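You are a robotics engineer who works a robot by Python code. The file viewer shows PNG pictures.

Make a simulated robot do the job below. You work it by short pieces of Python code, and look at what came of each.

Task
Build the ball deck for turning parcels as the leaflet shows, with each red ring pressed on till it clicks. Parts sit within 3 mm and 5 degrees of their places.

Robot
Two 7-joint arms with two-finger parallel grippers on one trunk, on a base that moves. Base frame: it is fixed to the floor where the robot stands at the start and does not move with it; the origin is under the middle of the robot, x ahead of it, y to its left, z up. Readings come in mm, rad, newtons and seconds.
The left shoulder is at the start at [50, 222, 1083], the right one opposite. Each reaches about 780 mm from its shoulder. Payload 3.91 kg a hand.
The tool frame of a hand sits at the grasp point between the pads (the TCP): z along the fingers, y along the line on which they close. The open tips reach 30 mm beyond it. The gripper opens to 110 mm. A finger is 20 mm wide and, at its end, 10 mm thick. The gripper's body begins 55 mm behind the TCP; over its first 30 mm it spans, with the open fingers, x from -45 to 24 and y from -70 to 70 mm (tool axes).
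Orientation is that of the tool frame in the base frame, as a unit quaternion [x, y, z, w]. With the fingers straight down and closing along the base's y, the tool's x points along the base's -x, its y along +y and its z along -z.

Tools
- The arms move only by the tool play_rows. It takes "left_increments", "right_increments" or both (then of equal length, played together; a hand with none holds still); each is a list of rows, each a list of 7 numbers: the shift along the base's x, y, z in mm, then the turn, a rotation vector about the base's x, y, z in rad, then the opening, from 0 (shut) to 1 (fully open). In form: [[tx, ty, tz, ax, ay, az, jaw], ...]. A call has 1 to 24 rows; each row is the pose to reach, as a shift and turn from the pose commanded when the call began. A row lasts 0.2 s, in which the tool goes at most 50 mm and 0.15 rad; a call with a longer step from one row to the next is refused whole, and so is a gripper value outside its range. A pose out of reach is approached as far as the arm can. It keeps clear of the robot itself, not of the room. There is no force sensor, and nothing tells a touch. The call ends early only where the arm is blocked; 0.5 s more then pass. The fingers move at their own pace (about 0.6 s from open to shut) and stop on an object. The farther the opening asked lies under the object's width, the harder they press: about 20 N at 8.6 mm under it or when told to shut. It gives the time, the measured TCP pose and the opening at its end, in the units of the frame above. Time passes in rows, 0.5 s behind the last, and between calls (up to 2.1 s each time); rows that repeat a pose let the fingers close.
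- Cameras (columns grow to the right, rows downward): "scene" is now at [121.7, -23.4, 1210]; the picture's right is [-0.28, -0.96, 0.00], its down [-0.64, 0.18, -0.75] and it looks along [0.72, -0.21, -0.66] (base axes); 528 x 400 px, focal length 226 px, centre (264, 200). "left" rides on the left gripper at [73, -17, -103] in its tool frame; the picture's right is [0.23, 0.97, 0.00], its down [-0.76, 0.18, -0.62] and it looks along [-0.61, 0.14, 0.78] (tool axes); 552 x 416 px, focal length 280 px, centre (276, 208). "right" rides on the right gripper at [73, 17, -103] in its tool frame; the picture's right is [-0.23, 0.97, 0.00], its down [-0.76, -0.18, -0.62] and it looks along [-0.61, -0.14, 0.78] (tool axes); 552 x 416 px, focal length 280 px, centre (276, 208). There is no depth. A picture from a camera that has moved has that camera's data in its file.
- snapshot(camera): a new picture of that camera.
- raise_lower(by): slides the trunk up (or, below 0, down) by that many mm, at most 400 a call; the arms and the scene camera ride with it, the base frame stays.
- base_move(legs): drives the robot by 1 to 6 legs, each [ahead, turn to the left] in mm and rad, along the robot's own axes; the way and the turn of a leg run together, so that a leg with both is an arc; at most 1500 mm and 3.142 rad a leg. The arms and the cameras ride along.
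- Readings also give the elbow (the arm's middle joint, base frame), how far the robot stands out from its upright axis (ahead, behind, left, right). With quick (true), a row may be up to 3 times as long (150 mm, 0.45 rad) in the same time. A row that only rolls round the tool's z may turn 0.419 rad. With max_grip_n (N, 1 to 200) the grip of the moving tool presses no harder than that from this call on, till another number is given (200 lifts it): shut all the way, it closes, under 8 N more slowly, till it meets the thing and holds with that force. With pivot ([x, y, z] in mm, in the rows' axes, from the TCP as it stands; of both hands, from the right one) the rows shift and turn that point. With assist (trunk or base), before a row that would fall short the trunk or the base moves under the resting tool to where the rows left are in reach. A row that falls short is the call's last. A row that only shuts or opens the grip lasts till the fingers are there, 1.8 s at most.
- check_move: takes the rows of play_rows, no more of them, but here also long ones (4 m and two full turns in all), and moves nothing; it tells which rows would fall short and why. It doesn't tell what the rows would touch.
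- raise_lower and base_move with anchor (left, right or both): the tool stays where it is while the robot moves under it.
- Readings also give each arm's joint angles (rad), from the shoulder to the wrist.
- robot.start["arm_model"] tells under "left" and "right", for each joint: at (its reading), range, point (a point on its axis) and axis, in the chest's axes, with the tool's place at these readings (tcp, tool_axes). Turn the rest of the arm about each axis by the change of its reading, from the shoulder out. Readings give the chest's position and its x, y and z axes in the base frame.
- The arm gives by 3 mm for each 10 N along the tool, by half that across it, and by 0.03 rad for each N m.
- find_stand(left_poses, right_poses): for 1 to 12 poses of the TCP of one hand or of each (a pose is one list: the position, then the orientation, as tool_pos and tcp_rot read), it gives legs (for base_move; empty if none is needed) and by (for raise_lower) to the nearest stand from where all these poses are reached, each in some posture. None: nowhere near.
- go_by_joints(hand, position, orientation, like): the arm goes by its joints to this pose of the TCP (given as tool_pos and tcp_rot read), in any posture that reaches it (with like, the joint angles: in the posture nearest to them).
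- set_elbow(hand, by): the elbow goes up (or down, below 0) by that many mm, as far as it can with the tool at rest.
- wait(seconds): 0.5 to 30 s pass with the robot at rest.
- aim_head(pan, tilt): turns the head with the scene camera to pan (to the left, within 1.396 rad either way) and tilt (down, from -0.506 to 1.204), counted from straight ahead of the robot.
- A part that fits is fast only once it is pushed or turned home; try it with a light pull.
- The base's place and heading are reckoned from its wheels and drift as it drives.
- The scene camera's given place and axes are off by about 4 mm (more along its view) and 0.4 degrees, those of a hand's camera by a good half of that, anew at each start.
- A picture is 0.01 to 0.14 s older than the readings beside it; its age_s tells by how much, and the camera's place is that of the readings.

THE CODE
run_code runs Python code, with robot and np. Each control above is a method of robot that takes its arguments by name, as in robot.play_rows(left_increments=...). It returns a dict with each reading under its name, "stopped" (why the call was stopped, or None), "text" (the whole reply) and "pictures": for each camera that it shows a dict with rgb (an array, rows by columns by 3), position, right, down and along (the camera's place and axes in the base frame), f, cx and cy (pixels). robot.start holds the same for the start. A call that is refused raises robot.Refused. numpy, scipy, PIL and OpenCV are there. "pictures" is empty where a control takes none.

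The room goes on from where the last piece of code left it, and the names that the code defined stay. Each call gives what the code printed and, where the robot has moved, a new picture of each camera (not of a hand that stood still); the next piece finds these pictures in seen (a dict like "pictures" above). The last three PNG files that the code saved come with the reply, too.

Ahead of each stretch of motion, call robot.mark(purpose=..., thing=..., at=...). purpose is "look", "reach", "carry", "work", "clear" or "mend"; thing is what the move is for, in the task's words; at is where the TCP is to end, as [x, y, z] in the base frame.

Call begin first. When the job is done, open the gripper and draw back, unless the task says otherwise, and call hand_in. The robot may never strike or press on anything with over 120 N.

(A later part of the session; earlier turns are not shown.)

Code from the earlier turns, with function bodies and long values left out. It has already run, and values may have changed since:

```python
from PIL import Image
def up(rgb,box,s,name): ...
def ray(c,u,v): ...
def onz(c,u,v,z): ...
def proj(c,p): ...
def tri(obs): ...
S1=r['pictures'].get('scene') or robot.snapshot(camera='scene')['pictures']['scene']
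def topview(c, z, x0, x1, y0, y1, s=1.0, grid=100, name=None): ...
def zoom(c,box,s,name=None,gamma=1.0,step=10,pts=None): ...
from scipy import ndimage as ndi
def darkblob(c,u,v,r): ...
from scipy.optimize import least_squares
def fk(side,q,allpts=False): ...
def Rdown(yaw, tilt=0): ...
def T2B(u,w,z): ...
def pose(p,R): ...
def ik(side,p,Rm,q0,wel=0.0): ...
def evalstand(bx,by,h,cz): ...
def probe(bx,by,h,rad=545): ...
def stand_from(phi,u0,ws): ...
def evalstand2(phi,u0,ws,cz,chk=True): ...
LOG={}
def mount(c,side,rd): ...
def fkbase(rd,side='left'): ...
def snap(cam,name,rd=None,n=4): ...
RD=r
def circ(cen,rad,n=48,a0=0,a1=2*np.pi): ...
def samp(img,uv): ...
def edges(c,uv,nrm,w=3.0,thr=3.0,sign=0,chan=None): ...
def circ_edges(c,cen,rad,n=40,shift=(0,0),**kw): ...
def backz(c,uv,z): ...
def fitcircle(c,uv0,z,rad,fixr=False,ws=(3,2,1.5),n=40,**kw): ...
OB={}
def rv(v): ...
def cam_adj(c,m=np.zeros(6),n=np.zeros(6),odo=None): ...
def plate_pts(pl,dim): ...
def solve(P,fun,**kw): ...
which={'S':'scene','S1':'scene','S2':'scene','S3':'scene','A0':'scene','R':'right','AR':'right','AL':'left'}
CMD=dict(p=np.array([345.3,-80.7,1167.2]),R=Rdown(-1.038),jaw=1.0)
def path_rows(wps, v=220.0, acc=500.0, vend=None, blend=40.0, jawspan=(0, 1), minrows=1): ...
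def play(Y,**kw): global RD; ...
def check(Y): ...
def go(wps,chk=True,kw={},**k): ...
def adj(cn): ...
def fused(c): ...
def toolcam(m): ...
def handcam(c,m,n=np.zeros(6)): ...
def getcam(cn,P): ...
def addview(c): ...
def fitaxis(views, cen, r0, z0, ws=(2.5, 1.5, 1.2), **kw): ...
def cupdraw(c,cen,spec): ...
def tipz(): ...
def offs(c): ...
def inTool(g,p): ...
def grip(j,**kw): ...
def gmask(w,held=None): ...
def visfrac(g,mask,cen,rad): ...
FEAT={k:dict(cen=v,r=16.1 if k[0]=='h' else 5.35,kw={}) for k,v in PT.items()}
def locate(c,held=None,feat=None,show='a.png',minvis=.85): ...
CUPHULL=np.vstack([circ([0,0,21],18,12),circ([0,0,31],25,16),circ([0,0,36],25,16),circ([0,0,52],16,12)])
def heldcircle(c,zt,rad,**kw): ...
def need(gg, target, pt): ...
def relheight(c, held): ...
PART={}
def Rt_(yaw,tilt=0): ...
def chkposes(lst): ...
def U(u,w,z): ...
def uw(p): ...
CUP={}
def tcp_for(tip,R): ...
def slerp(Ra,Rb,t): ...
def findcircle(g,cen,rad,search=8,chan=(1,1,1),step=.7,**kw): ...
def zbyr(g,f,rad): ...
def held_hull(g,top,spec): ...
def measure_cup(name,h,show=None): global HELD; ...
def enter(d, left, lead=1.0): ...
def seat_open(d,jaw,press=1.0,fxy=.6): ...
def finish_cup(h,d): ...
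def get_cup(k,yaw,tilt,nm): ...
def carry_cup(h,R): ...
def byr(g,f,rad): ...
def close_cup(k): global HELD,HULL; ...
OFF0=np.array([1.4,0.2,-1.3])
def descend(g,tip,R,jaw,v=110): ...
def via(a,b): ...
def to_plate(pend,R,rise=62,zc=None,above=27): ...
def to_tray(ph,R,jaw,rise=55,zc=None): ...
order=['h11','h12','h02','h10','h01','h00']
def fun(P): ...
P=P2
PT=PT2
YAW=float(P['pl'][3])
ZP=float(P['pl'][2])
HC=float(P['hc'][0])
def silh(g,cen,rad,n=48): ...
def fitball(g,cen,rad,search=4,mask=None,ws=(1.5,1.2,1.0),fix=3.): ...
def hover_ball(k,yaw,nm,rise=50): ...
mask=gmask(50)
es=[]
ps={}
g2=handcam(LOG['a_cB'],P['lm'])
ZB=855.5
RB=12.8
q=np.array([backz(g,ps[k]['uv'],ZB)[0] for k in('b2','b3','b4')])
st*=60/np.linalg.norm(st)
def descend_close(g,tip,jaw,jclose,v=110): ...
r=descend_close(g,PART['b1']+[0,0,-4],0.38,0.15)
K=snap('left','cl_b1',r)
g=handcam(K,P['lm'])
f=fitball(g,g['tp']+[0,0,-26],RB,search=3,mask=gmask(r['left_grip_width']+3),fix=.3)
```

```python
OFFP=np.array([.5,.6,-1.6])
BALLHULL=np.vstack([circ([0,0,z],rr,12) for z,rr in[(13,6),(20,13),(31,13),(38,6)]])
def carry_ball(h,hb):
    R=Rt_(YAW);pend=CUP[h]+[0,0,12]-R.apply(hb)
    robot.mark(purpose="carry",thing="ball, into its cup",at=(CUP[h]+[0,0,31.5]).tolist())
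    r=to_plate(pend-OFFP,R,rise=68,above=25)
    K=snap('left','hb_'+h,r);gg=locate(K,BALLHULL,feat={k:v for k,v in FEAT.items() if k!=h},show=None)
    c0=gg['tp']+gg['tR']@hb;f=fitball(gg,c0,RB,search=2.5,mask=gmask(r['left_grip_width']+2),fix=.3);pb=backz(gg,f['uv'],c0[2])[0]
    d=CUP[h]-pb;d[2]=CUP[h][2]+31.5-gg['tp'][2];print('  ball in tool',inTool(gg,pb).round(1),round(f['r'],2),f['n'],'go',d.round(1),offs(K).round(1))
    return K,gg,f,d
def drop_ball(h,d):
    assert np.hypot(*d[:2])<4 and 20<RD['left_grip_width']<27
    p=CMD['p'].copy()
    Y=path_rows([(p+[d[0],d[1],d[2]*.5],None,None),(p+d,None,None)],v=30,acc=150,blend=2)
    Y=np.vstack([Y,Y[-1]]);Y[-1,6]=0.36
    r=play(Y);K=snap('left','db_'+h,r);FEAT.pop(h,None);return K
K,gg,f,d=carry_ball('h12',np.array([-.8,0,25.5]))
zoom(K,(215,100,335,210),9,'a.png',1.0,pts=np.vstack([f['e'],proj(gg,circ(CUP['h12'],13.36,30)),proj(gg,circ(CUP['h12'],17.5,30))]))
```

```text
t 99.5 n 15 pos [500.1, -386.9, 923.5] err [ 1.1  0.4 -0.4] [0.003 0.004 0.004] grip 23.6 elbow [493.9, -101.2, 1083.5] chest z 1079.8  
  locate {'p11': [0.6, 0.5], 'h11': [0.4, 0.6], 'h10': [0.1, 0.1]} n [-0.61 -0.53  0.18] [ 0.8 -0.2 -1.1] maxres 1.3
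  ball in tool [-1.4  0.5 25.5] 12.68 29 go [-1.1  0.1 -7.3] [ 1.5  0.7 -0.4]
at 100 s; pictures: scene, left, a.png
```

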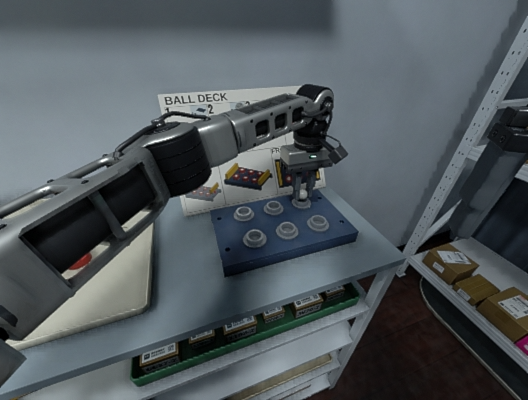

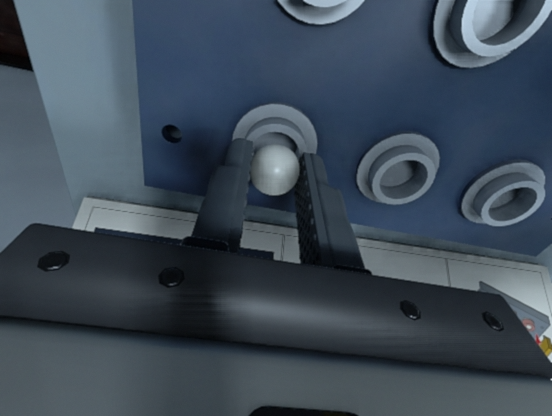

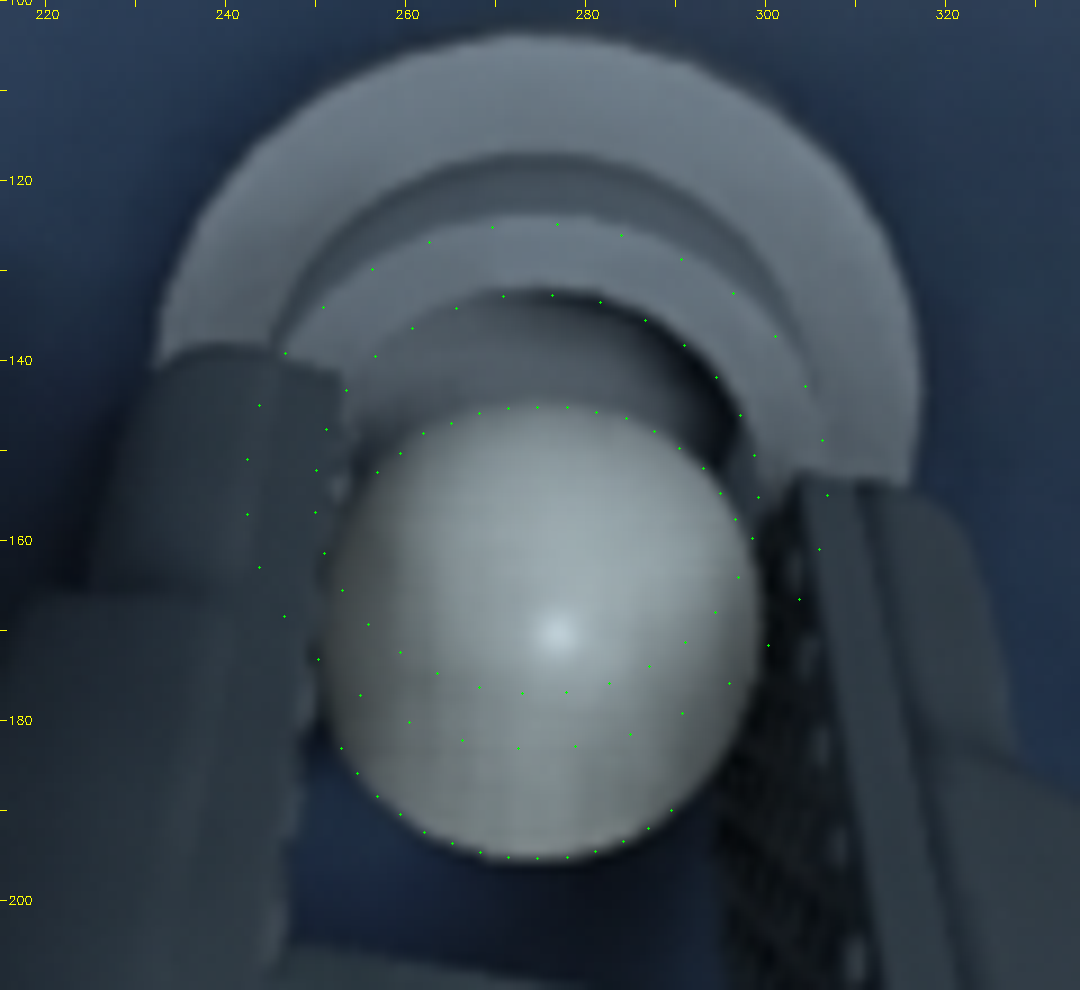

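```python
K=drop_ball('h12',d+[-.3,0,.3])
zoom(K,(200,100,350,220),7,'a.png',1.0)
```

```text
t 100.4 n 3 pos [498.8, -386.3, 915.8] err [ 1.2  0.9 -1.1] [-0.003 -0.006  0.003] grip 39.7 elbow [498.1, -101.0, 1081.7] chest z 1079.8
at 100 s; pictures: scene, left, a.png
```

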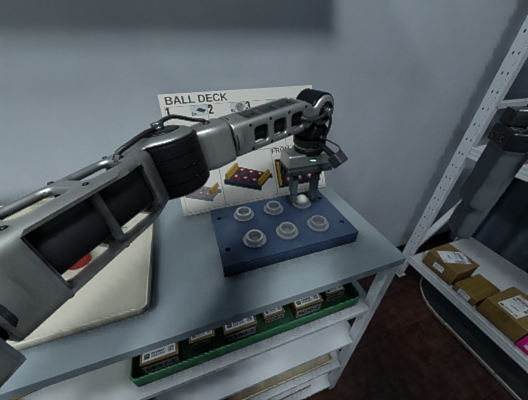

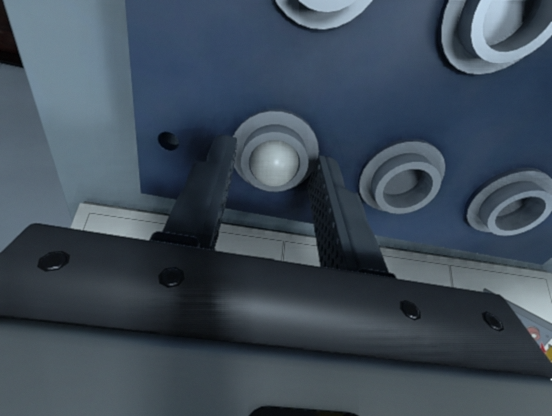

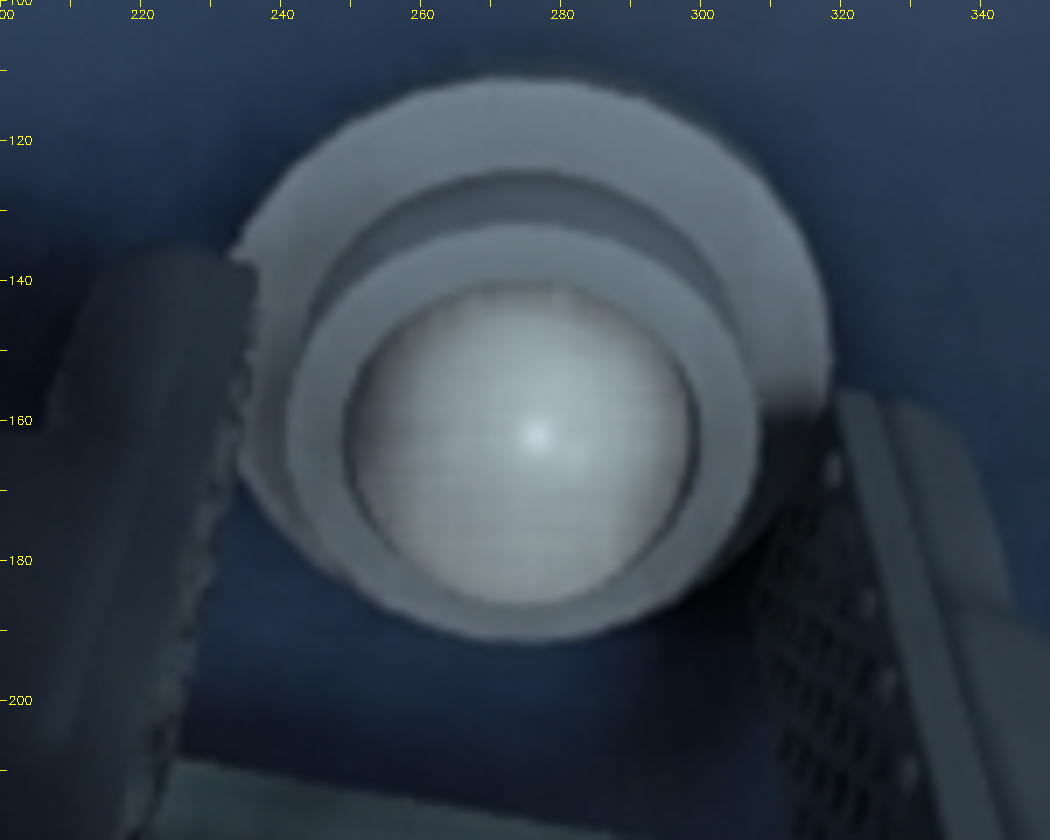

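```python
def get_ball(k,yaw,nm,jaw=0.40):
    R=Rt_(yaw);tcp=PART[k]+[0,0,26];pe=tcp-OFF0
    robot.mark(purpose="reach",thing=nm,at=tcp.tolist())
    p=CMD['p'].copy();zc=p[2]+36;vi=via(uw(p),uw(pe))
    w=[([p[0],p[1],zc],None,None)];bl=[22]
    if vi: w.append((U(*vi,zc),slerp(CMD['R'],R,.6),jaw));bl.append(90)
    w+=[(np.array([pe[0],pe[1],zc-8]),R,jaw),(pe,R,jaw)];bl.append(32)
    Y=path_rows(w,blend=bl,v=235,vend=170);Y=np.vstack([Y,Y[-1]]);Y[-1,6]=.15
    t=robot.check_move(left_increments=Y.tolist())['text'];assert 'every row' in t,t
    r=play(Y);K=snap('left','cl_'+k,r);g=handcam(K,P['lm']);hb=inTool(g,PART[k]);print('  ball in tool',hb.round(1),r['left_joint angles']);hb[1]=0
    assert 22<r['left_grip_width']<26 and abs(hb[0])<4.5 and 22<hb[2]<28
    return hb
hb=get_ball('b2',YAW,'second ball')
K,gg,f,d=carry_ball('h02',hb)
```

```text
t 104.9 n 18 pos [739.6, 42.7, 880.1] err [ 1.9 -0.8 -2.7] [0.    0.    0.004] grip 23.9 elbow [595.2, 292.2, 1084.5] chest z 1079.8  
  ball in tool [ 0.4  0.1 24.9] [1.257, 1.607, -1.299, 1.693, -1.566, 1.527, -2.384]
t 108.7 n 17 pos [421.1, -355.4, 924.2] err [0.3 1.4 0.9] [-0.    -0.002  0.004] grip 23.9 elbow [518.8, -85.5, 1075.2] chest z 1080.2  
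  locate {'p01': [0.0, -0.5], 'h01': [0.2, -0.1], 'h00': [0.5, 0.3]} n [ 0.13  0.31 -0.55] [-0.3  0.1 -0.3] maxres 0.3
  ball in tool [ 0.1  0.5 24.9] 12.63 32 go [-1.  -1.1 -6.5] [0.9 1.  0. ]
at 109 s; pictures: scene, left
```

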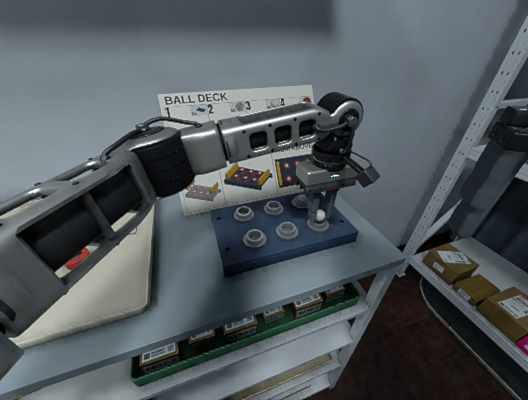

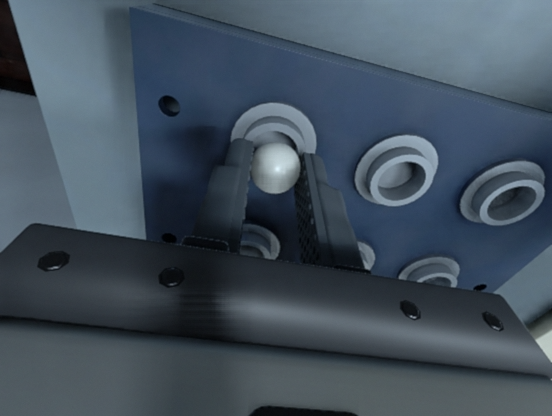

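```python
K=drop_ball('h02',d+[0,0,.4]);a=zoom(K,(200,100,350,220),4)
hb=get_ball('b3',-.25,'third ball')
K,gg,f,d=carry_ball('h11',hb)
K=drop_ball('h11',d+[0,0,.3]);b=zoom(K,(200,100,350,220),4)
Image.fromarray(np.hstack([a,b])).save('a.png')
```

```text
t 109.6 n 3 pos [421.7, -357.8, 915.7] err [ 1.9  0.  -1.6] [0.    0.    0.004] grip 40.0 elbow [517.8, -87.3, 1070.8] chest z 1080.2  
t 114.4 n 20 pos [758.9, 100.3, 880.9] err [ 0.2  0.6 -1.9] [-0.001  0.004 -0.005] grip 23.9 elbow [577.9, 325.4, 1090.5] chest z 1080.1  
  ball in tool [-0.9 -0.8 25.8] [1.347, 1.73, -1.41, 1.644, -1.536, 1.508, -2.44]
t 117.9 n 16 pos [528.6, -317.4, 923.8] err [ 3.7 -1.3 -0.4] [-0.003 -0.004  0.004] grip 23.9 elbow [568.3, -34.8, 1073.2] chest z 1080.3  
  locate {'p10': [0.9, 0.2], 'p11': [0.9, -0.1], 'h10': [0.8, -0.1]} n [-0.79  0.06 -0.11] [-0.5  0.2 -1.1] maxres 0.9
  ball in tool [-1.3  0.4 25.8] 12.62 31 go [-2.8  0.6 -8. ] [ 3.5 -0.2  0.2]
t 118.8 n 3 pos [523.8, -315.8, 915.4] err [ 1.7 -0.3 -1.1] [-0.    -0.002  0.003] grip 39.8 elbow [569.1, -33.8, 1065.0] chest z 1080.3
at 119 s; pictures: scene, left, a.png
```

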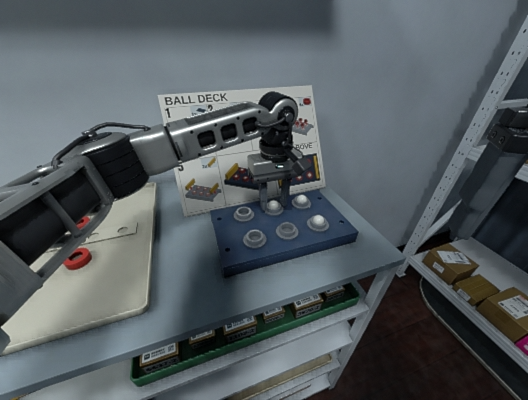

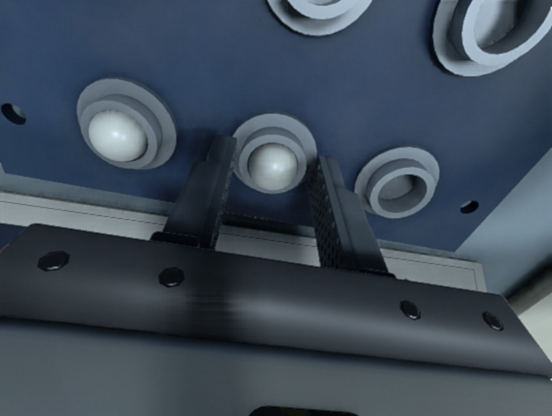

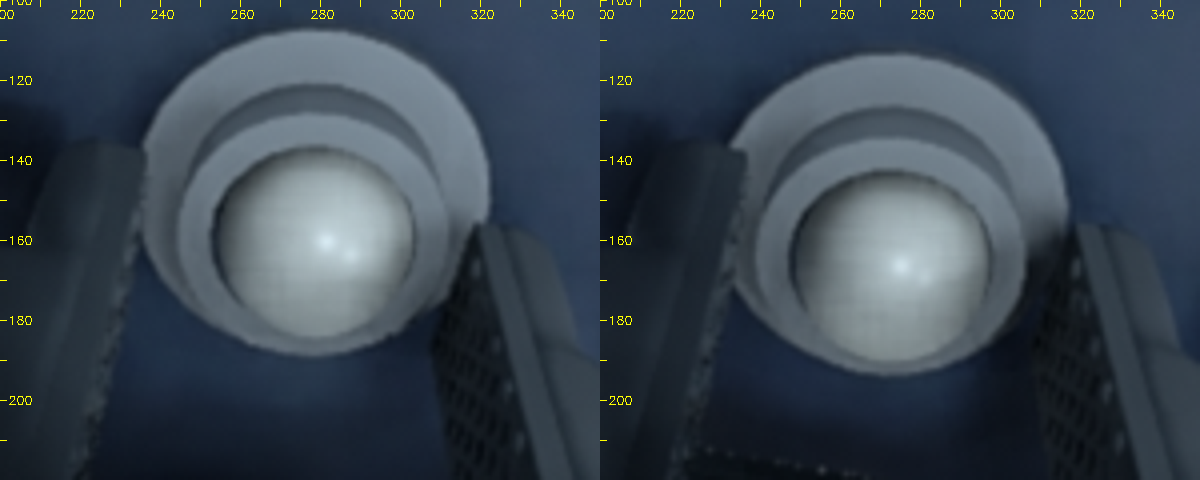

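```python
OFFM=np.array([1.3,.4,-1.1])
def regress(d,K,a=.4): return d+a*(offs(K)-OFFM)
out=[]
for k,yaw,nm,h in [('b4',-.12,'fourth ball','h01'),('b5',0.0,'fifth ball','h10')]:
    hb=get_ball(k,yaw,nm)
    K,gg,f,d=carry_ball(h,hb)
    K=drop_ball(h,regress(d,K));out.append(zoom(K,(200,100,350,220),4))
Image.fromarray(np.hstack(out)).save('a.png')
zoom(LOG['cl_b5'],(0,0,552,300),2,'b.png',step=20)
```

```text
t 123.4 n 19 pos [780.0, 157.7, 882.8] err [0.3 1.9 0. ] [0.    0.002 0.002] grip 23.7 elbow [559.2, 344.2, 1096.3] chest z 1081.0  
  ball in tool [-0.2 -1.8 26.2] [1.372, 1.813, -1.461, 1.548, -1.52, 1.489, -2.489]
t 127.3 n 17 pos [451.7, -285.8, 922.9] err [ 3.9  0.2 -1.7] [0.    0.    0.001] grip 23.7 elbow [571.8, -27.8, 1060.1] chest z 1082.7  
  locate {'p00': [0.2, 0.1], 'h00': [0.2, -0.1]} n [-0.03  0.14 -0.2 ] [-0.2  0.1  0.1] maxres 0.3
  ball in tool [-0.2  0.6 26.2] 12.61 31 go [-3.3 -0.2 -6.3] [ 3.6  0.1 -1.8]
t 128.4 n 3 pos [448.6, -285.6, 915.6] err [ 3.1  0.7 -2.4] [ 0.002 -0.002  0.003] grip 39.7 elbow [568.8, -30.1, 1061.4] chest z 1082.7  
t 133.2 n 20 pos [802.6, 211.0, 881.8] err [ 1.8 -1.  -1. ] [0.    0.    0.002] grip 24.1 elbow [549.9, 355.9, 1090.8] chest z 1080.9  
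  ball in tool [ 0.9  0.8 25.4] [1.47, 1.857, -1.545, 1.407, -1.529, 1.508, -2.553]
t 137.1 n 17 pos [557.1, -246.4, 923.1] err [ 2.3  0.5 -0.7] [-0.004  0.001  0.003] grip 24.1 elbow [609.2, 34.3, 1069.6] chest z 1080.7  
  locate {'p10': [0.8, 0.3]} n [-0.75 -0.28 -0.09] [-0.   0.   0.2] maxres 0.0
  ball in tool [ 0.3  0.6 25.4] 12.56 29 go [-2.2 -0.7 -6.7] [ 2.7  1.4 -0.7]
t 138.0 n 3 pos [554.9, -245.5, 917.5] err [1.7 1.7 0.2] [-0.004  0.001  0.003] grip 39.8 elbow [609.6, 35.5, 1070.3] chest z 1080.7
at 138 s; pictures: scene, left, a.png, b.png
```

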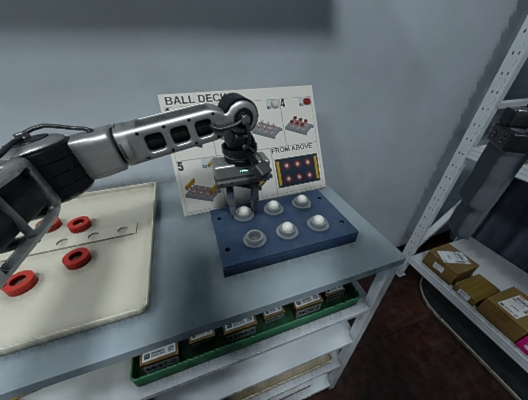

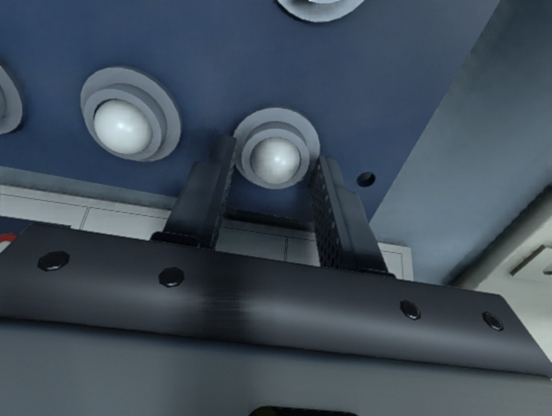

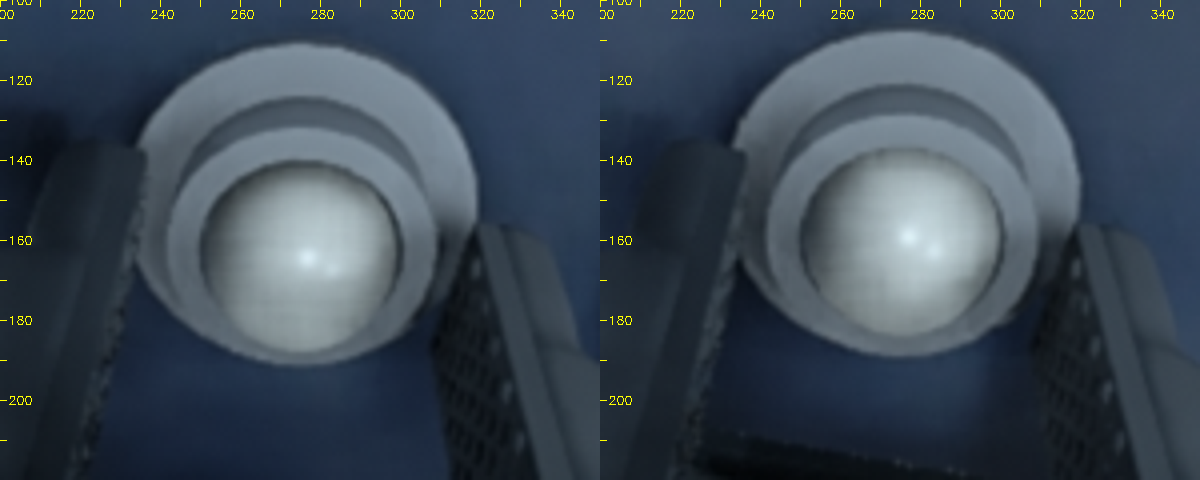

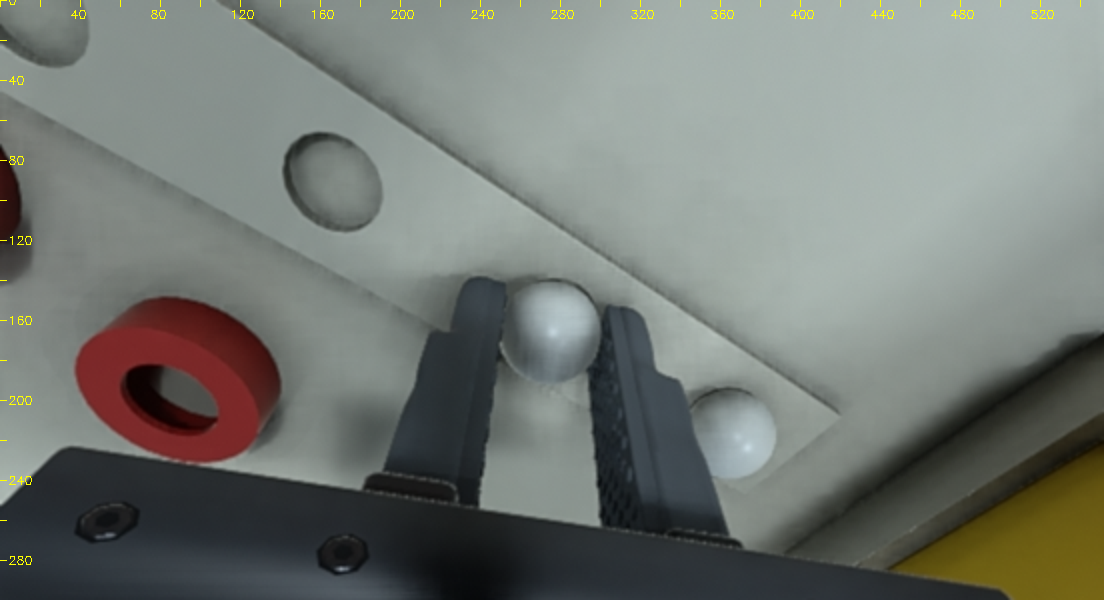

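```python
zoom(LOG['a_cF'],(340,30,552,260),5,'a.png',0.8)
zoom(LOG['a_cC'],(0,95,170,250),6,'b.png',0.8)
zoom(S1,(190,125,255,175),16,'c.png',0.9)
```

```text
at 138 s; pictures: a.png, b.png, c.png
```

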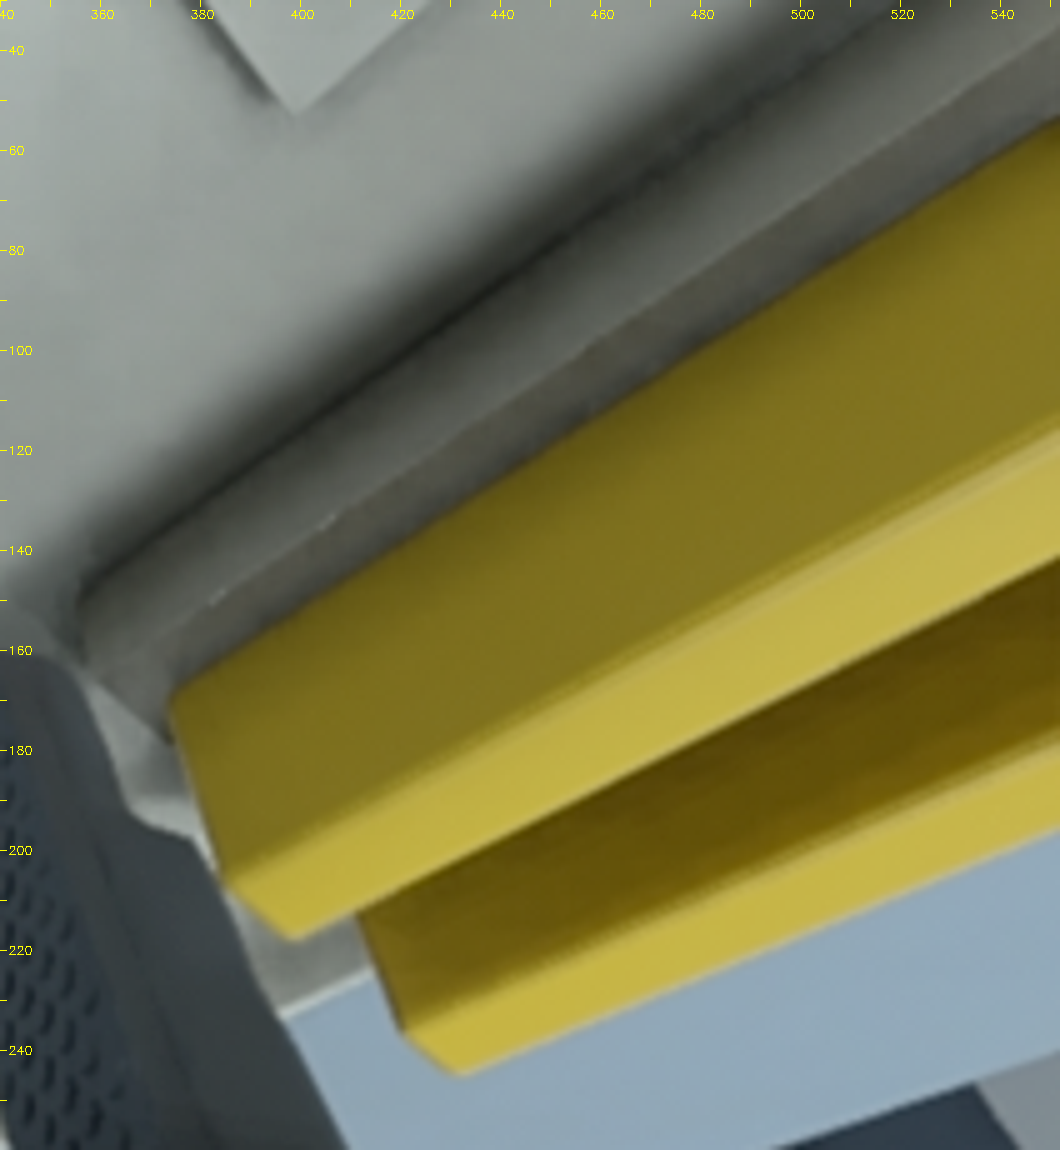

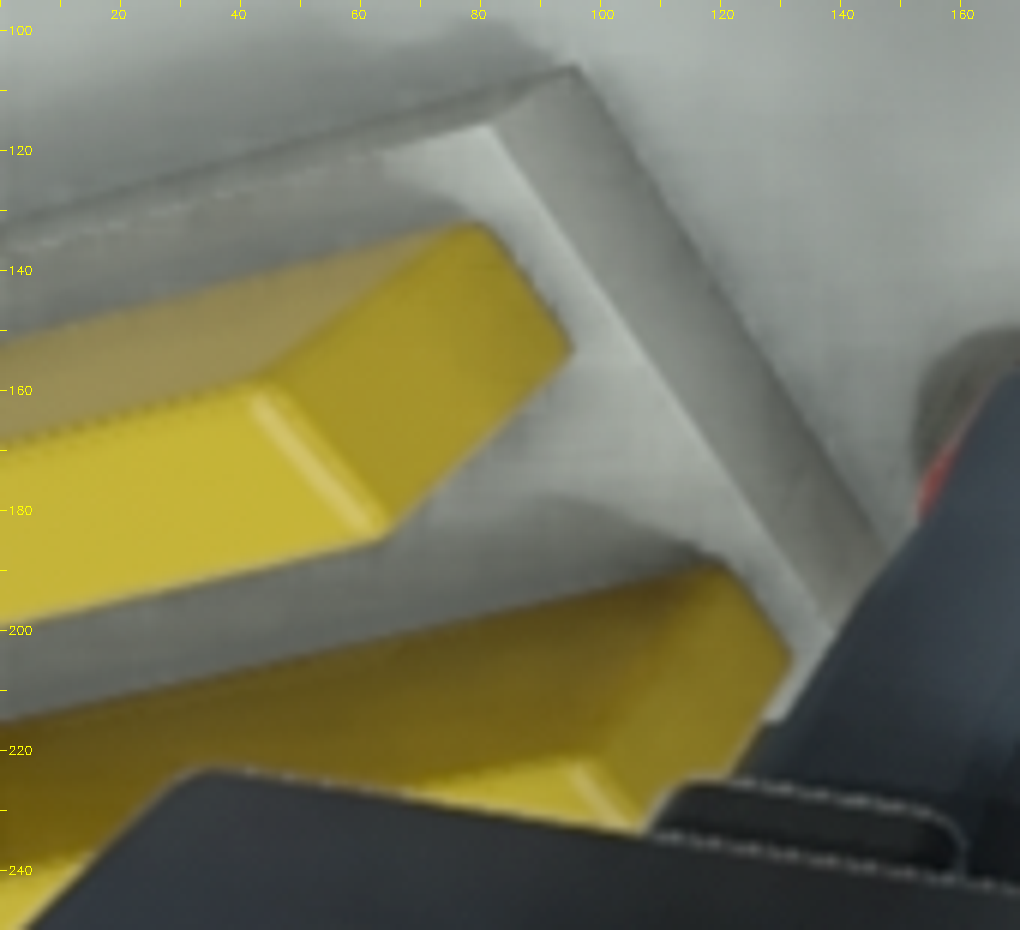

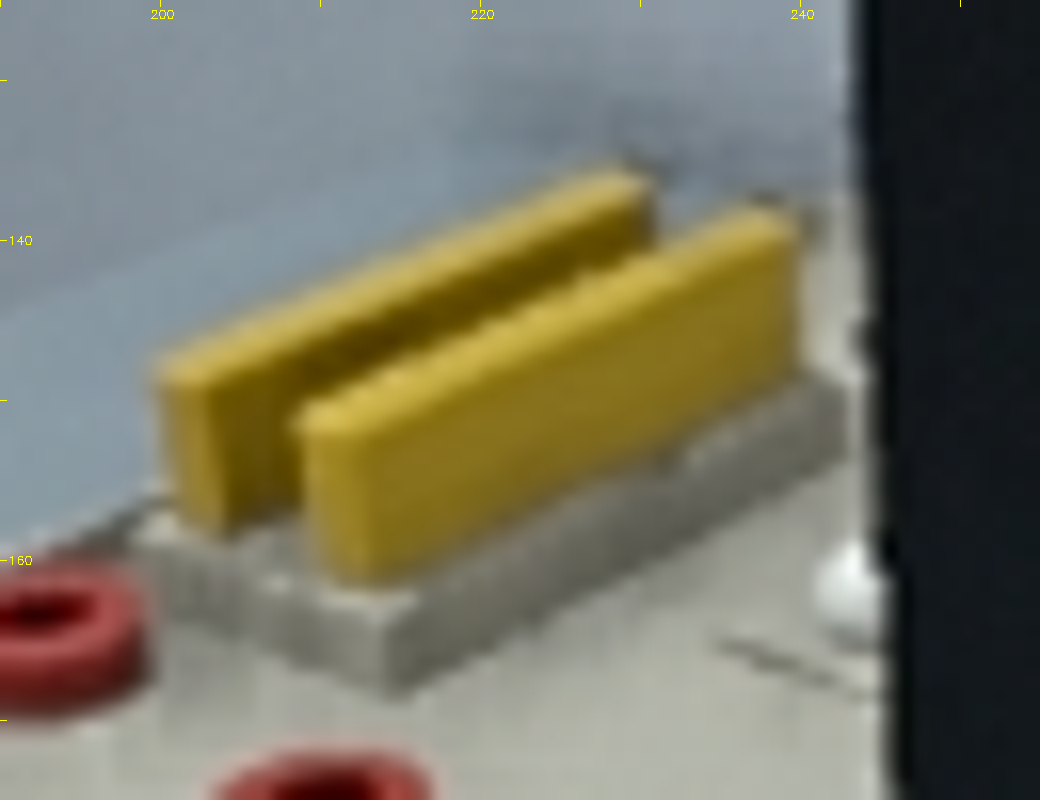

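```python
gF,gC,aS1=handcam(LOG['a_cF'],P['lm']),handcam(LOG['a_cC'],P['lm']),getcam('S1',P)
RO=[(gF,0,1,0,0,373.5,170.5),(gF,0,1,0,1,384.5,207),(gF,0,1,1,1,398.5,218.5),(gF,1,1,0,1,420,236),(gF,1,1,1,1,432,245.5),
(gC,0,0,0,0,79.5,131),(gC,0,0,1,0,96,153),(gC,0,0,0,1,42.5,158),(gC,0,0,1,1,64,185),(gC,1,0,0,0,119.5,188),(gC,1,0,1,0,132.5,205),(gC,1,0,0,1,96,221),
(aS1,0,0,1,1,208.5,151),(aS1,0,0,0,1,212.3,152.5),(aS1,0,0,0,0,213,162),(aS1,0,1,0,1,240,139),(aS1,0,1,0,0,240,148.5),(aS1,1,0,1,1,199.7,148),(aS1,1,1,0,1,231,136.3)]
def railpt(x,i,a,b,c):
    return U(x[0]+0*i,x[1],0)+rv([0,0,YAW+x[2]])@[(a-.5)*x[3],i*x[7]+(b-.5)*x[4],x[5]+c*x[6]]
s=least_squares(lambda x:np.concatenate([proj(g,railpt(x,i,a,b,c))-[u,v] for g,i,a,b,c,u,v in RO]),[670,625,0,150,16,865,40,44],loss='soft_l1')
print(s.x,np.abs(s.fun).max(),s.fun.round(1));RX=s.x
print('holder',uw(onz(gC,81.5,116,RX[5])),uw(onz(gC,96,106,843.5)),uw(onz(gF,356,148,843.5)),uw(PART['b6']))
```

```text
[668.077  635.797    0.0203 148.5824  16.7871 865.1146  36.6889  45.6541] 1.2452657637772688 [-0.2 -0.5 -0.1  0.1  0.1  0.1  0.3  0.2 -0.3 -0.1 -0.1  0.1 -0.2  0.9 -0.1  0.6 -0.  -1.2  0.8 -0.1  0.3  0.2 -0.5 -0.7 -0.4  0.1 -0.6 -0.3  0.1  0.1 -0.3  0.1  0.3
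 -0.3 -0.8  0.  -0.3  0.4]
holder [586.2893 617.5624 865.1146] [588.6853 618.0988 843.5   ] [746.6903 619.0402 843.5   ] [670.1212 548.3799 855.5   ]
at 138 s; pictures: none, as the robot has not moved
```

```python
hb=get_ball('b6',.15,'sixth ball')
K,gg,f,d=carry_ball('h00',hb)
K=drop_ball('h00',regress(d,K))
Ks=snap('scene','balls_s',RD)
zoom(K,(200,100,350,220),6,'a.png')
zoom(LOG['a_b1'],(340,0,552,290),4,'b.png',.7)
zoom(LOG['cl_b5'],(20,135,160,240),8,'c.png',.6)
```

```text
t 142.9 n 20 pos [822.8, 268.8, 882.3] err [ 1.   0.6 -0.5] [0.004 0.    0.   ] grip 23.8 elbow [552.4, 356.4, 1087.4] chest z 1080.3  
  ball in tool [ 0.1 -0.9 26.7] [1.477, 1.874, -1.548, 1.222, -1.524, 1.518, -2.608]
t 146.9 n 18 pos [477.4, -217.9, 923.4] err [ 3.4 -0.5 -1.7] [ 0.003  0.004 -0.001] grip 23.8 elbow [608.5, 36.4, 1071.9] chest z 1083.3  
  locate {'p00': [0.3, 0.2]} n [-0.26 -0.23 -0.03] [-0.   0.   0.1] maxres 0.0
  ball in tool [ 0.3  0.5 26.7] 12.57 27 go [-2.5  0.2 -7.5] [ 3.4  0.  -1.2]
t 147.8 n 3 pos [473.8, -215.9, 915.5] err [ 1.5  1.4 -2. ] [ 0.002 -0.     0.001] grip 39.8 elbow [607.8, 36.8, 1069.0] chest z 1083.3
at 148 s; pictures: scene, left, a.png, b.png, c.png
```

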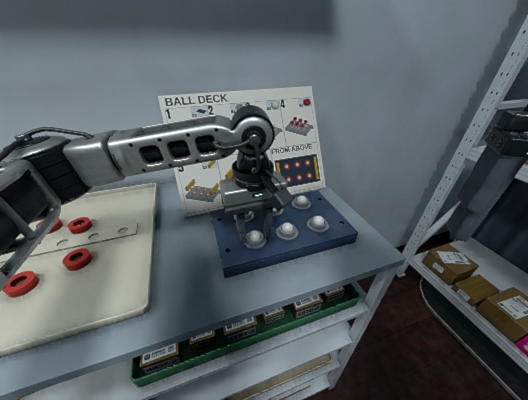

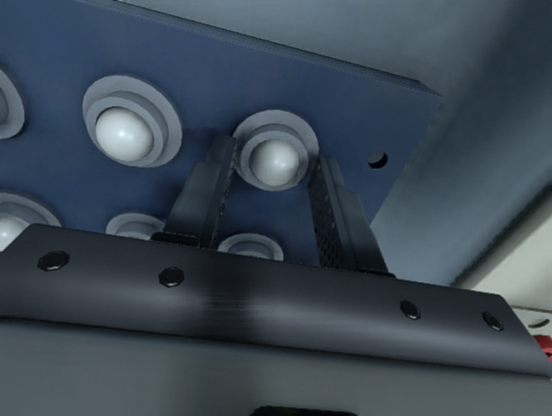

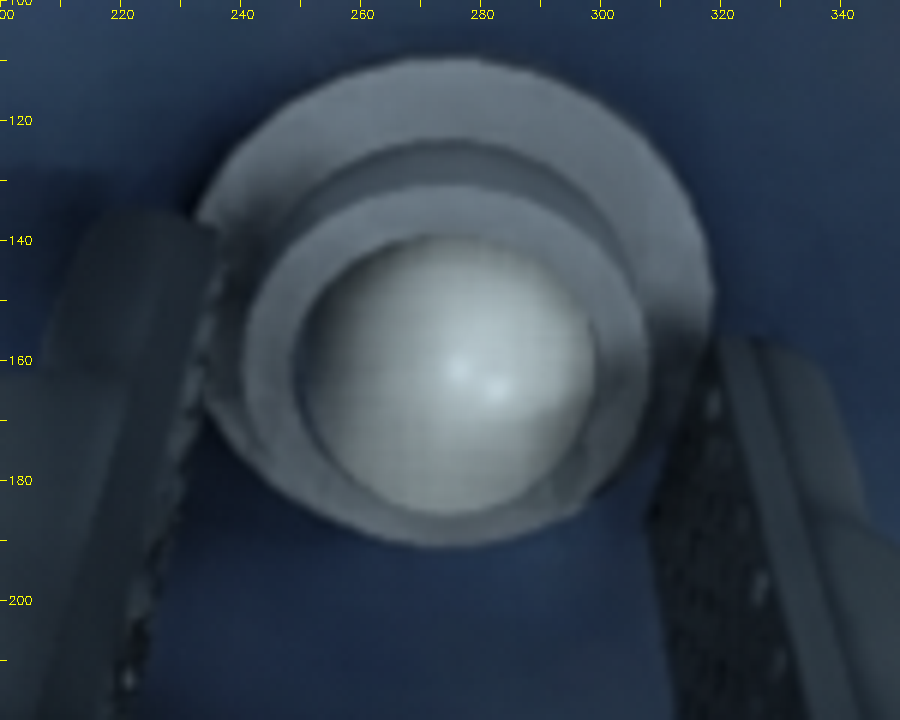

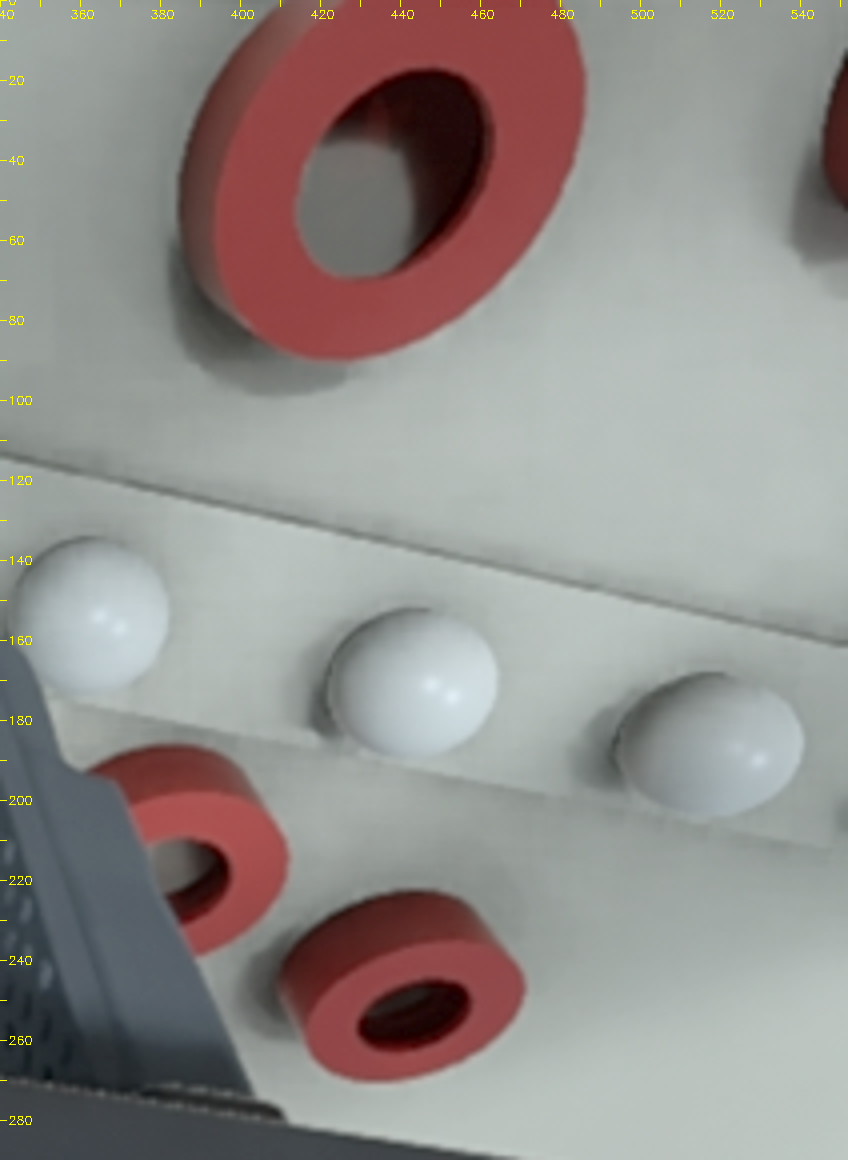

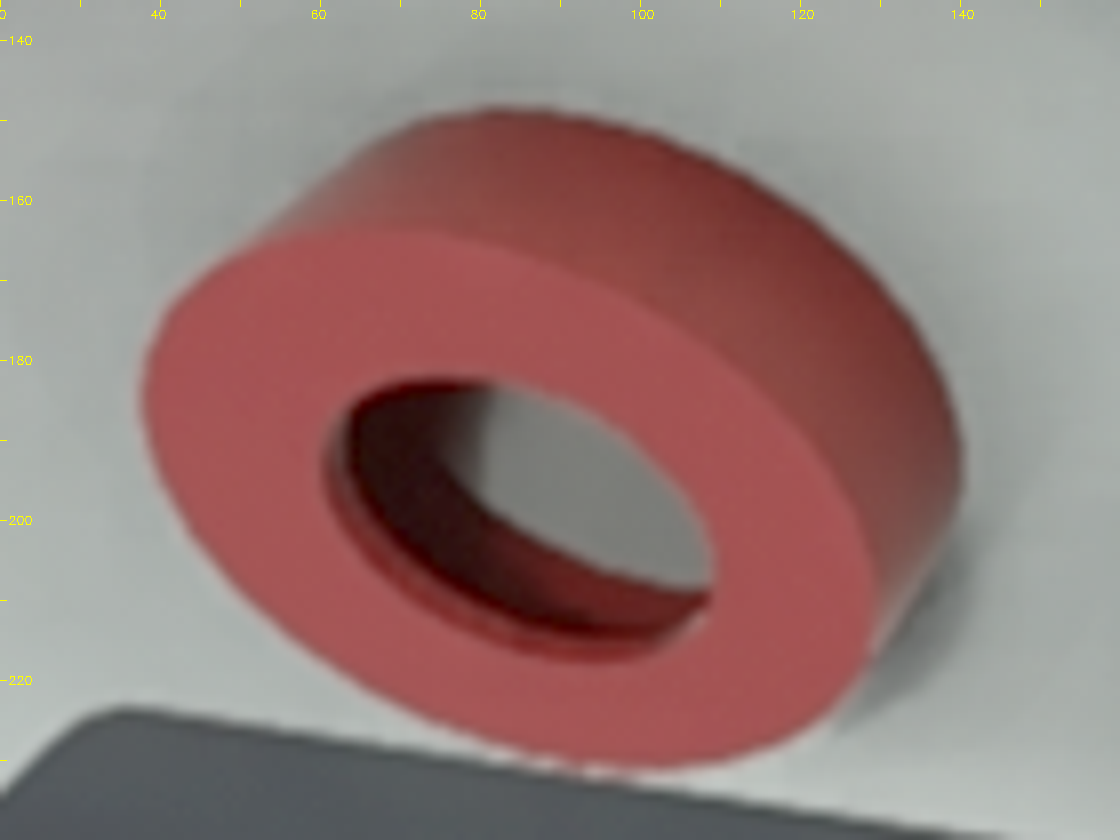

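```python
def angfrom(g,cen,n):
    t=np.degrees(np.linspace(0,2*np.pi,n,endpoint=False)-np.arctan2(*(g['position']-cen)[1::-1]));return np.abs((t+180)%360-180)
def model_edges(g,cen,spec,w,mask=None,n=60):
    E=[];t=angfrom(g,cen,n)
    for rr,dz,a0,a1,kw in spec:
        e,ok,b=circ_edges(g,cen+[0,0,dz],rr,n=n,w=w,**kw);ok&=(t>=a0)&(t<=a1)
        if mask is not None: ok&=~mask[np.clip(e[:,1].astype(int),0,415),np.clip(e[:,0].astype(int),0,551)]
        E.append(e[ok])
    return E
def model_res(g,cen,spec,E):
    out=[]
    for (rr,dz,*_),e in zip(spec,E):
        if len(e)==0: continue
        c=cen+[0,0,dz];q=backz(g,e,c[2])-c;q*=(rr/np.linalg.norm(q,axis=1))[:,None]
        a=proj(g,c+q);t=proj(g,c+q+.01*np.c_[-q[:,1],q[:,0],0*q[:,0]])-a;t/=np.linalg.norm(t,axis=1)[:,None]
        out.append((e-a)[:,0]*t[:,1]-(e-a)[:,1]*t[:,0])
    return np.concatenate(out) if out else np.zeros(0)
def coarse(g,cen,spec,search,mask=None,n=36,step=.6):
    img=ndi.gaussian_filter(g['img'],(.7,.7,0));ds=np.arange(-search,search+.01,step);C=np.stack([*[a.ravel() for a in np.meshgrid(ds,ds)],np.zeros(len(ds)**2)],1)
    sc=1.3*np.linalg.norm(cen-g['position'])/g['f'];t=angfrom(g,cen,n);tot=0
    for rr,dz,a0,a1,kw in spec:
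        sel=(t>=a0)&(t<=a1);uo=proj(g,C[:,None]+circ(cen+[0,0,dz],rr+sc,n)[sel]);ui=proj(g,C[:,None]+circ(cen+[0,0,dz],rr-sc,n)[sel])
        df=samp(img,uo)-samp(img,ui)
        v=df@np.array(kw['chan'],float) if 'chan' in kw else kw['sign']*df.mean(-1)*1.73 if 'sign' in kw else np.linalg.norm(df,axis=-1)
        v=np.tanh(v/15)
        if mask is not None: v=v*~mask[np.clip(uo[...,1].astype(int),0,415),np.clip(uo[...,0].astype(int),0,551)]
        tot=tot+v.sum(1)
    return cen+C[np.argmax(tot)]
def fitmodel(g,cen,spec,search=0,mask=None,zsd=1e-3,ws=(2.5,1.5,1.2)):
    cen=np.array(cen,float);z0=cen[2]
    if search: cen=coarse(g,cen,spec,search,mask)
    for w in ws:
        E=model_edges(g,cen,spec,w,mask)
        s=least_squares(lambda x:np.r_[model_res(g,x,spec,E)/.3,(x[2]-z0)/zsd*3],cen,loss='soft_l1',f_scale=1);cen=s.x
    res=s.fun[:-1]*.3;return dict(cen=cen,e=np.vstack(E),n=int((np.abs(res)<.8).sum()),N=len(res),med=float(np.median(np.abs(res))),E=E)
def ringspec(x): return [(x[0],0,110,180,dict(chan=(-.8,.4,.4))),(x[0],0,0,70,dict()),(x[1],0,0,180,dict(thr=6)),(x[0],-x[2],0,65,dict(chan=(-.8,.4,.4)))]
RDIM=np.array([22.3,11.5,15.5]);ZR=859.5
vw={'r1':['V2','a_b1','cl_b1','G1'],'r2':['a_cB','b_cB','V1'],'r6':['cl_b5','a_b1','cl_b4'],'r5':['cl_b4','cl_b3','cl_b1'],'r3':['a_cC','b_cC','cl_cC'],'r4':['cl_cC','b_cC']}
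RF={}
for k,vs in vw.items():
    for cn in vs:
        g=getcam(cn,P) if cn in which else handcam(LOG[cn],P['lm']);mask=gmask(g['rd']['left_grip_width']+3)
        if visfrac(g,mask,PART[k],22)<.55: continue
        f=fitmodel(g,np.r_[PART[k][:2],ZR],ringspec(RDIM),search=9,mask=mask);RF[k,cn]=(g,f);print(k,cn,f['cen'].round(1),f['n'],f['N'],round(f['med'],2))
def fr(Q): return np.concatenate([model_res(cam_adj(g,np.zeros(6),np.r_[Q[k+cn],0,0,0]),np.r_[Q[k],Q['z']],ringspec(Q['d']),f['E'])/.5 for (k,cn),(g,f) in RF.items()]+[Q[k+cn]/.6 for k,cn in RF])
Q={'z':[ZR],'d':RDIM,**{k:f['cen'][:2] for (k,cn),(g,f) in RF.items()},**{k+cn:np.zeros(3) for k,cn in RF}}
Q,SQ,s=solve(Q,fr,loss='soft_l1',max_nfev=20)
for k in Q:
    if len(k)<=2: print(k,Q[k],SQ[k])
```

```text
r1 V2 [678.5  78.5 859.5] 128 130 0.16
r1 a_b1 [679.4  79.1 859.5] 93 114 0.29
r1 cl_b1 [679.4  79.2 859.5] 69 79 0.46
r2 a_cB [677.7 165.6 859.5] 114 124 0.3
r2 b_cB [677.8 164.9 859.5] 98 116 0.33
r6 cl_b5 [843.  117.5 859.5] 94 116 0.24
r6 a_b1 [843.6 117.  859.5] 109 110 0.15
r5 cl_b4 [796.7  61.8 859.5] 96 128 0.24
z [860.5956] [0.5891]
d [22.1557 11.7016 15.3502] [0.0832 0.0456 0.088 ]
r1 [679.0573  78.5947] [0.4573 0.4043]
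r2 [676.9978 166.0059] [0.5391 0.5517]
r6 [843.3062 118.0485] [1.8046 0.5281]
r5 [795.7665  62.7764] [0.6906 0.6952]
at 148 s; pictures: none, as the robot has not moved
```

```python
RDIM=np.array([22.2,11.7,15.4]);ZR=860.0
for k in('r1','r2','r5','r6'): PART[k]=np.r_[Q[k],ZR]
for k in('r3','r4'): PART[k]=np.r_[PART[k][:2]+[3,4],ZR]
def cupspec(x): return [(x[0],-x[1],0,105,dict(sign=-1)),(x[2],0,0,70,dict(sign=-1)),(x[2],-x[1],0,55,dict(sign=1)),(13.36,0,0,70,dict(sign=1))]
CD=np.array([24.,9.8,17.5]);CF={}
for cn in ['st_h00','hv_h00','hv_h01','st_h01','st_h10','hb_h12','hb_h02','hb_h11','H8']:
    g=getcam(cn,P) if cn in which else locate(LOG[cn],BALLHULL,show=None,feat={k:dict(cen=CUP[k],r=13.36,kw=dict(sign=1),sd=.3) if k in CUP else FEAT[k] for k in PT if k not in {'hb_h12':['h12'],'hb_h02':['h12','h02'],'hb_h11':['h12','h02','h11']}[cn]})
    mask=gmask(g['rd']['left_grip_width']+3,None if cn[:2] in('st','H8') else CUPHULL)
    for k in order:
        if (cn,'C'+k) in OB:
            c0=backz(g,OB[cn,'C'+k]['uv'],ZP+HC)[0];CF[k,cn]=(g,c0,model_edges(g,c0,cupspec(CD),1.5,mask))
s=least_squares(lambda x:np.concatenate([model_res(g,c0,cupspec(x),E) for g,c0,E in CF.values()]),CD,loss='soft_l1',f_scale=.3);CD=s.x;print(CD,np.median(np.abs(s.fun)),len(CF))
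CUPSPEC2=cupspec(CD)[:3]
for h in order:
    K=LOG['db_'+h];g=handcam(K,P['lm']);mask=gmask(41)
    print(h,{k:(lambda f:((f['cen']-CUP[k])[:2].round(1).tolist(),f['n']))(fitmodel(g,CUP[k],CUPSPEC2,search=2,mask=mask)) for k in order if visfrac(g,mask,CUP[k]-[0,0,10],24)>.55})
def hover_ring(k,yaw,nm,rise=45):
    R=Rt_(yaw);tcp=PART[k]+[0,0,19.5]
    robot.mark(purpose="reach",thing=nm,at=tcp.tolist())
    r=to_tray(tcp+[0,0,45]-OFF0,R,0.58,rise=rise)
    K=snap('left','a_'+k,r);g=handcam(K,P['lm']);f=fitmodel(g,PART[k],ringspec(RDIM),search=10,mask=gmask(r['left_grip_width']),zsd=3)
    print('  ',offs(K).round(1),'found',(f['cen']-PART[k]).round(1),f['n'],f['N'],round(f['med'],2),r['left_joint angles'])
    return K,g,f
K,g,f=hover_ring('r1',-.3,'first red ring')
zoom(K,(200,60,350,190),7,'a.png',.7,pts=f['e'])
```

```text
locate {'h10': [0.1, 0.1], 'h11': [0.4, 0.6], 'p11': [0.6, 0.5]} n [-0.61 -0.53  0.18] [ 0.8 -0.2 -1.1] maxres 1.3
  locate {'h00': [0.5, 0.3], 'h01': [0.2, -0.1], 'p01': [0.0, -0.5]} n [ 0.13  0.31 -0.55] [-0.3  0.1 -0.3] maxres 0.3
  locate {'h10': [0.8, -0.1], 'p10': [0.9, 0.2], 'p11': [0.9, -0.1]} n [-0.79  0.06 -0.11] [-0.5  0.2 -1.1] maxres 0.9
[24.1561  9.9497 17.5295] 0.11426496210180748 9
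h11 {'h11': ([-0.7, -0.0], 64), 'h12': ([-1.0, -0.1], 77), 'h10': ([-0.9, -0.6], 55)}
h12 {'h11': ([0.6, 0.7], 60), 'h12': ([0.2, 0.5], 66), 'h10': ([0.5, 0.2], 74)}
h02 {'h02': ([-0.1, 0.1], 66), 'h01': ([-0.2, 0.0], 64), 'h00': ([-0.3, -0.0], 72)}
h10 {'h11': ([0.2, 0.4], 76), 'h10': ([0.2, 0.3], 66)}
h01 {'h02': ([0.0, -0.2], 75), 'h01': ([-0.1, -0.3], 66), 'h00': ([-0.1, -0.4], 60)}
h00 {'h01': ([-0.5, 0.2], 71), 'h00': ([-0.4, 0.4], 66)}
t 151.0 n 12 pos [679.0, 78.3, 923.8] err [ 1.3 -0.1 -2. ] [ 0.001  0.008 -0.003] grip 63.6 elbow [561.6, 341.9, 1088.1] chest z 1078.5  
   [ 1.1  0.7 -0.9] found [-0.7  0.3 -0.6] 113 119 0.1 [1.424, 1.805, -1.325, 1.983, -1.492, 1.656, -2.222]
at 151 s; pictures: scene, left, a.png
```

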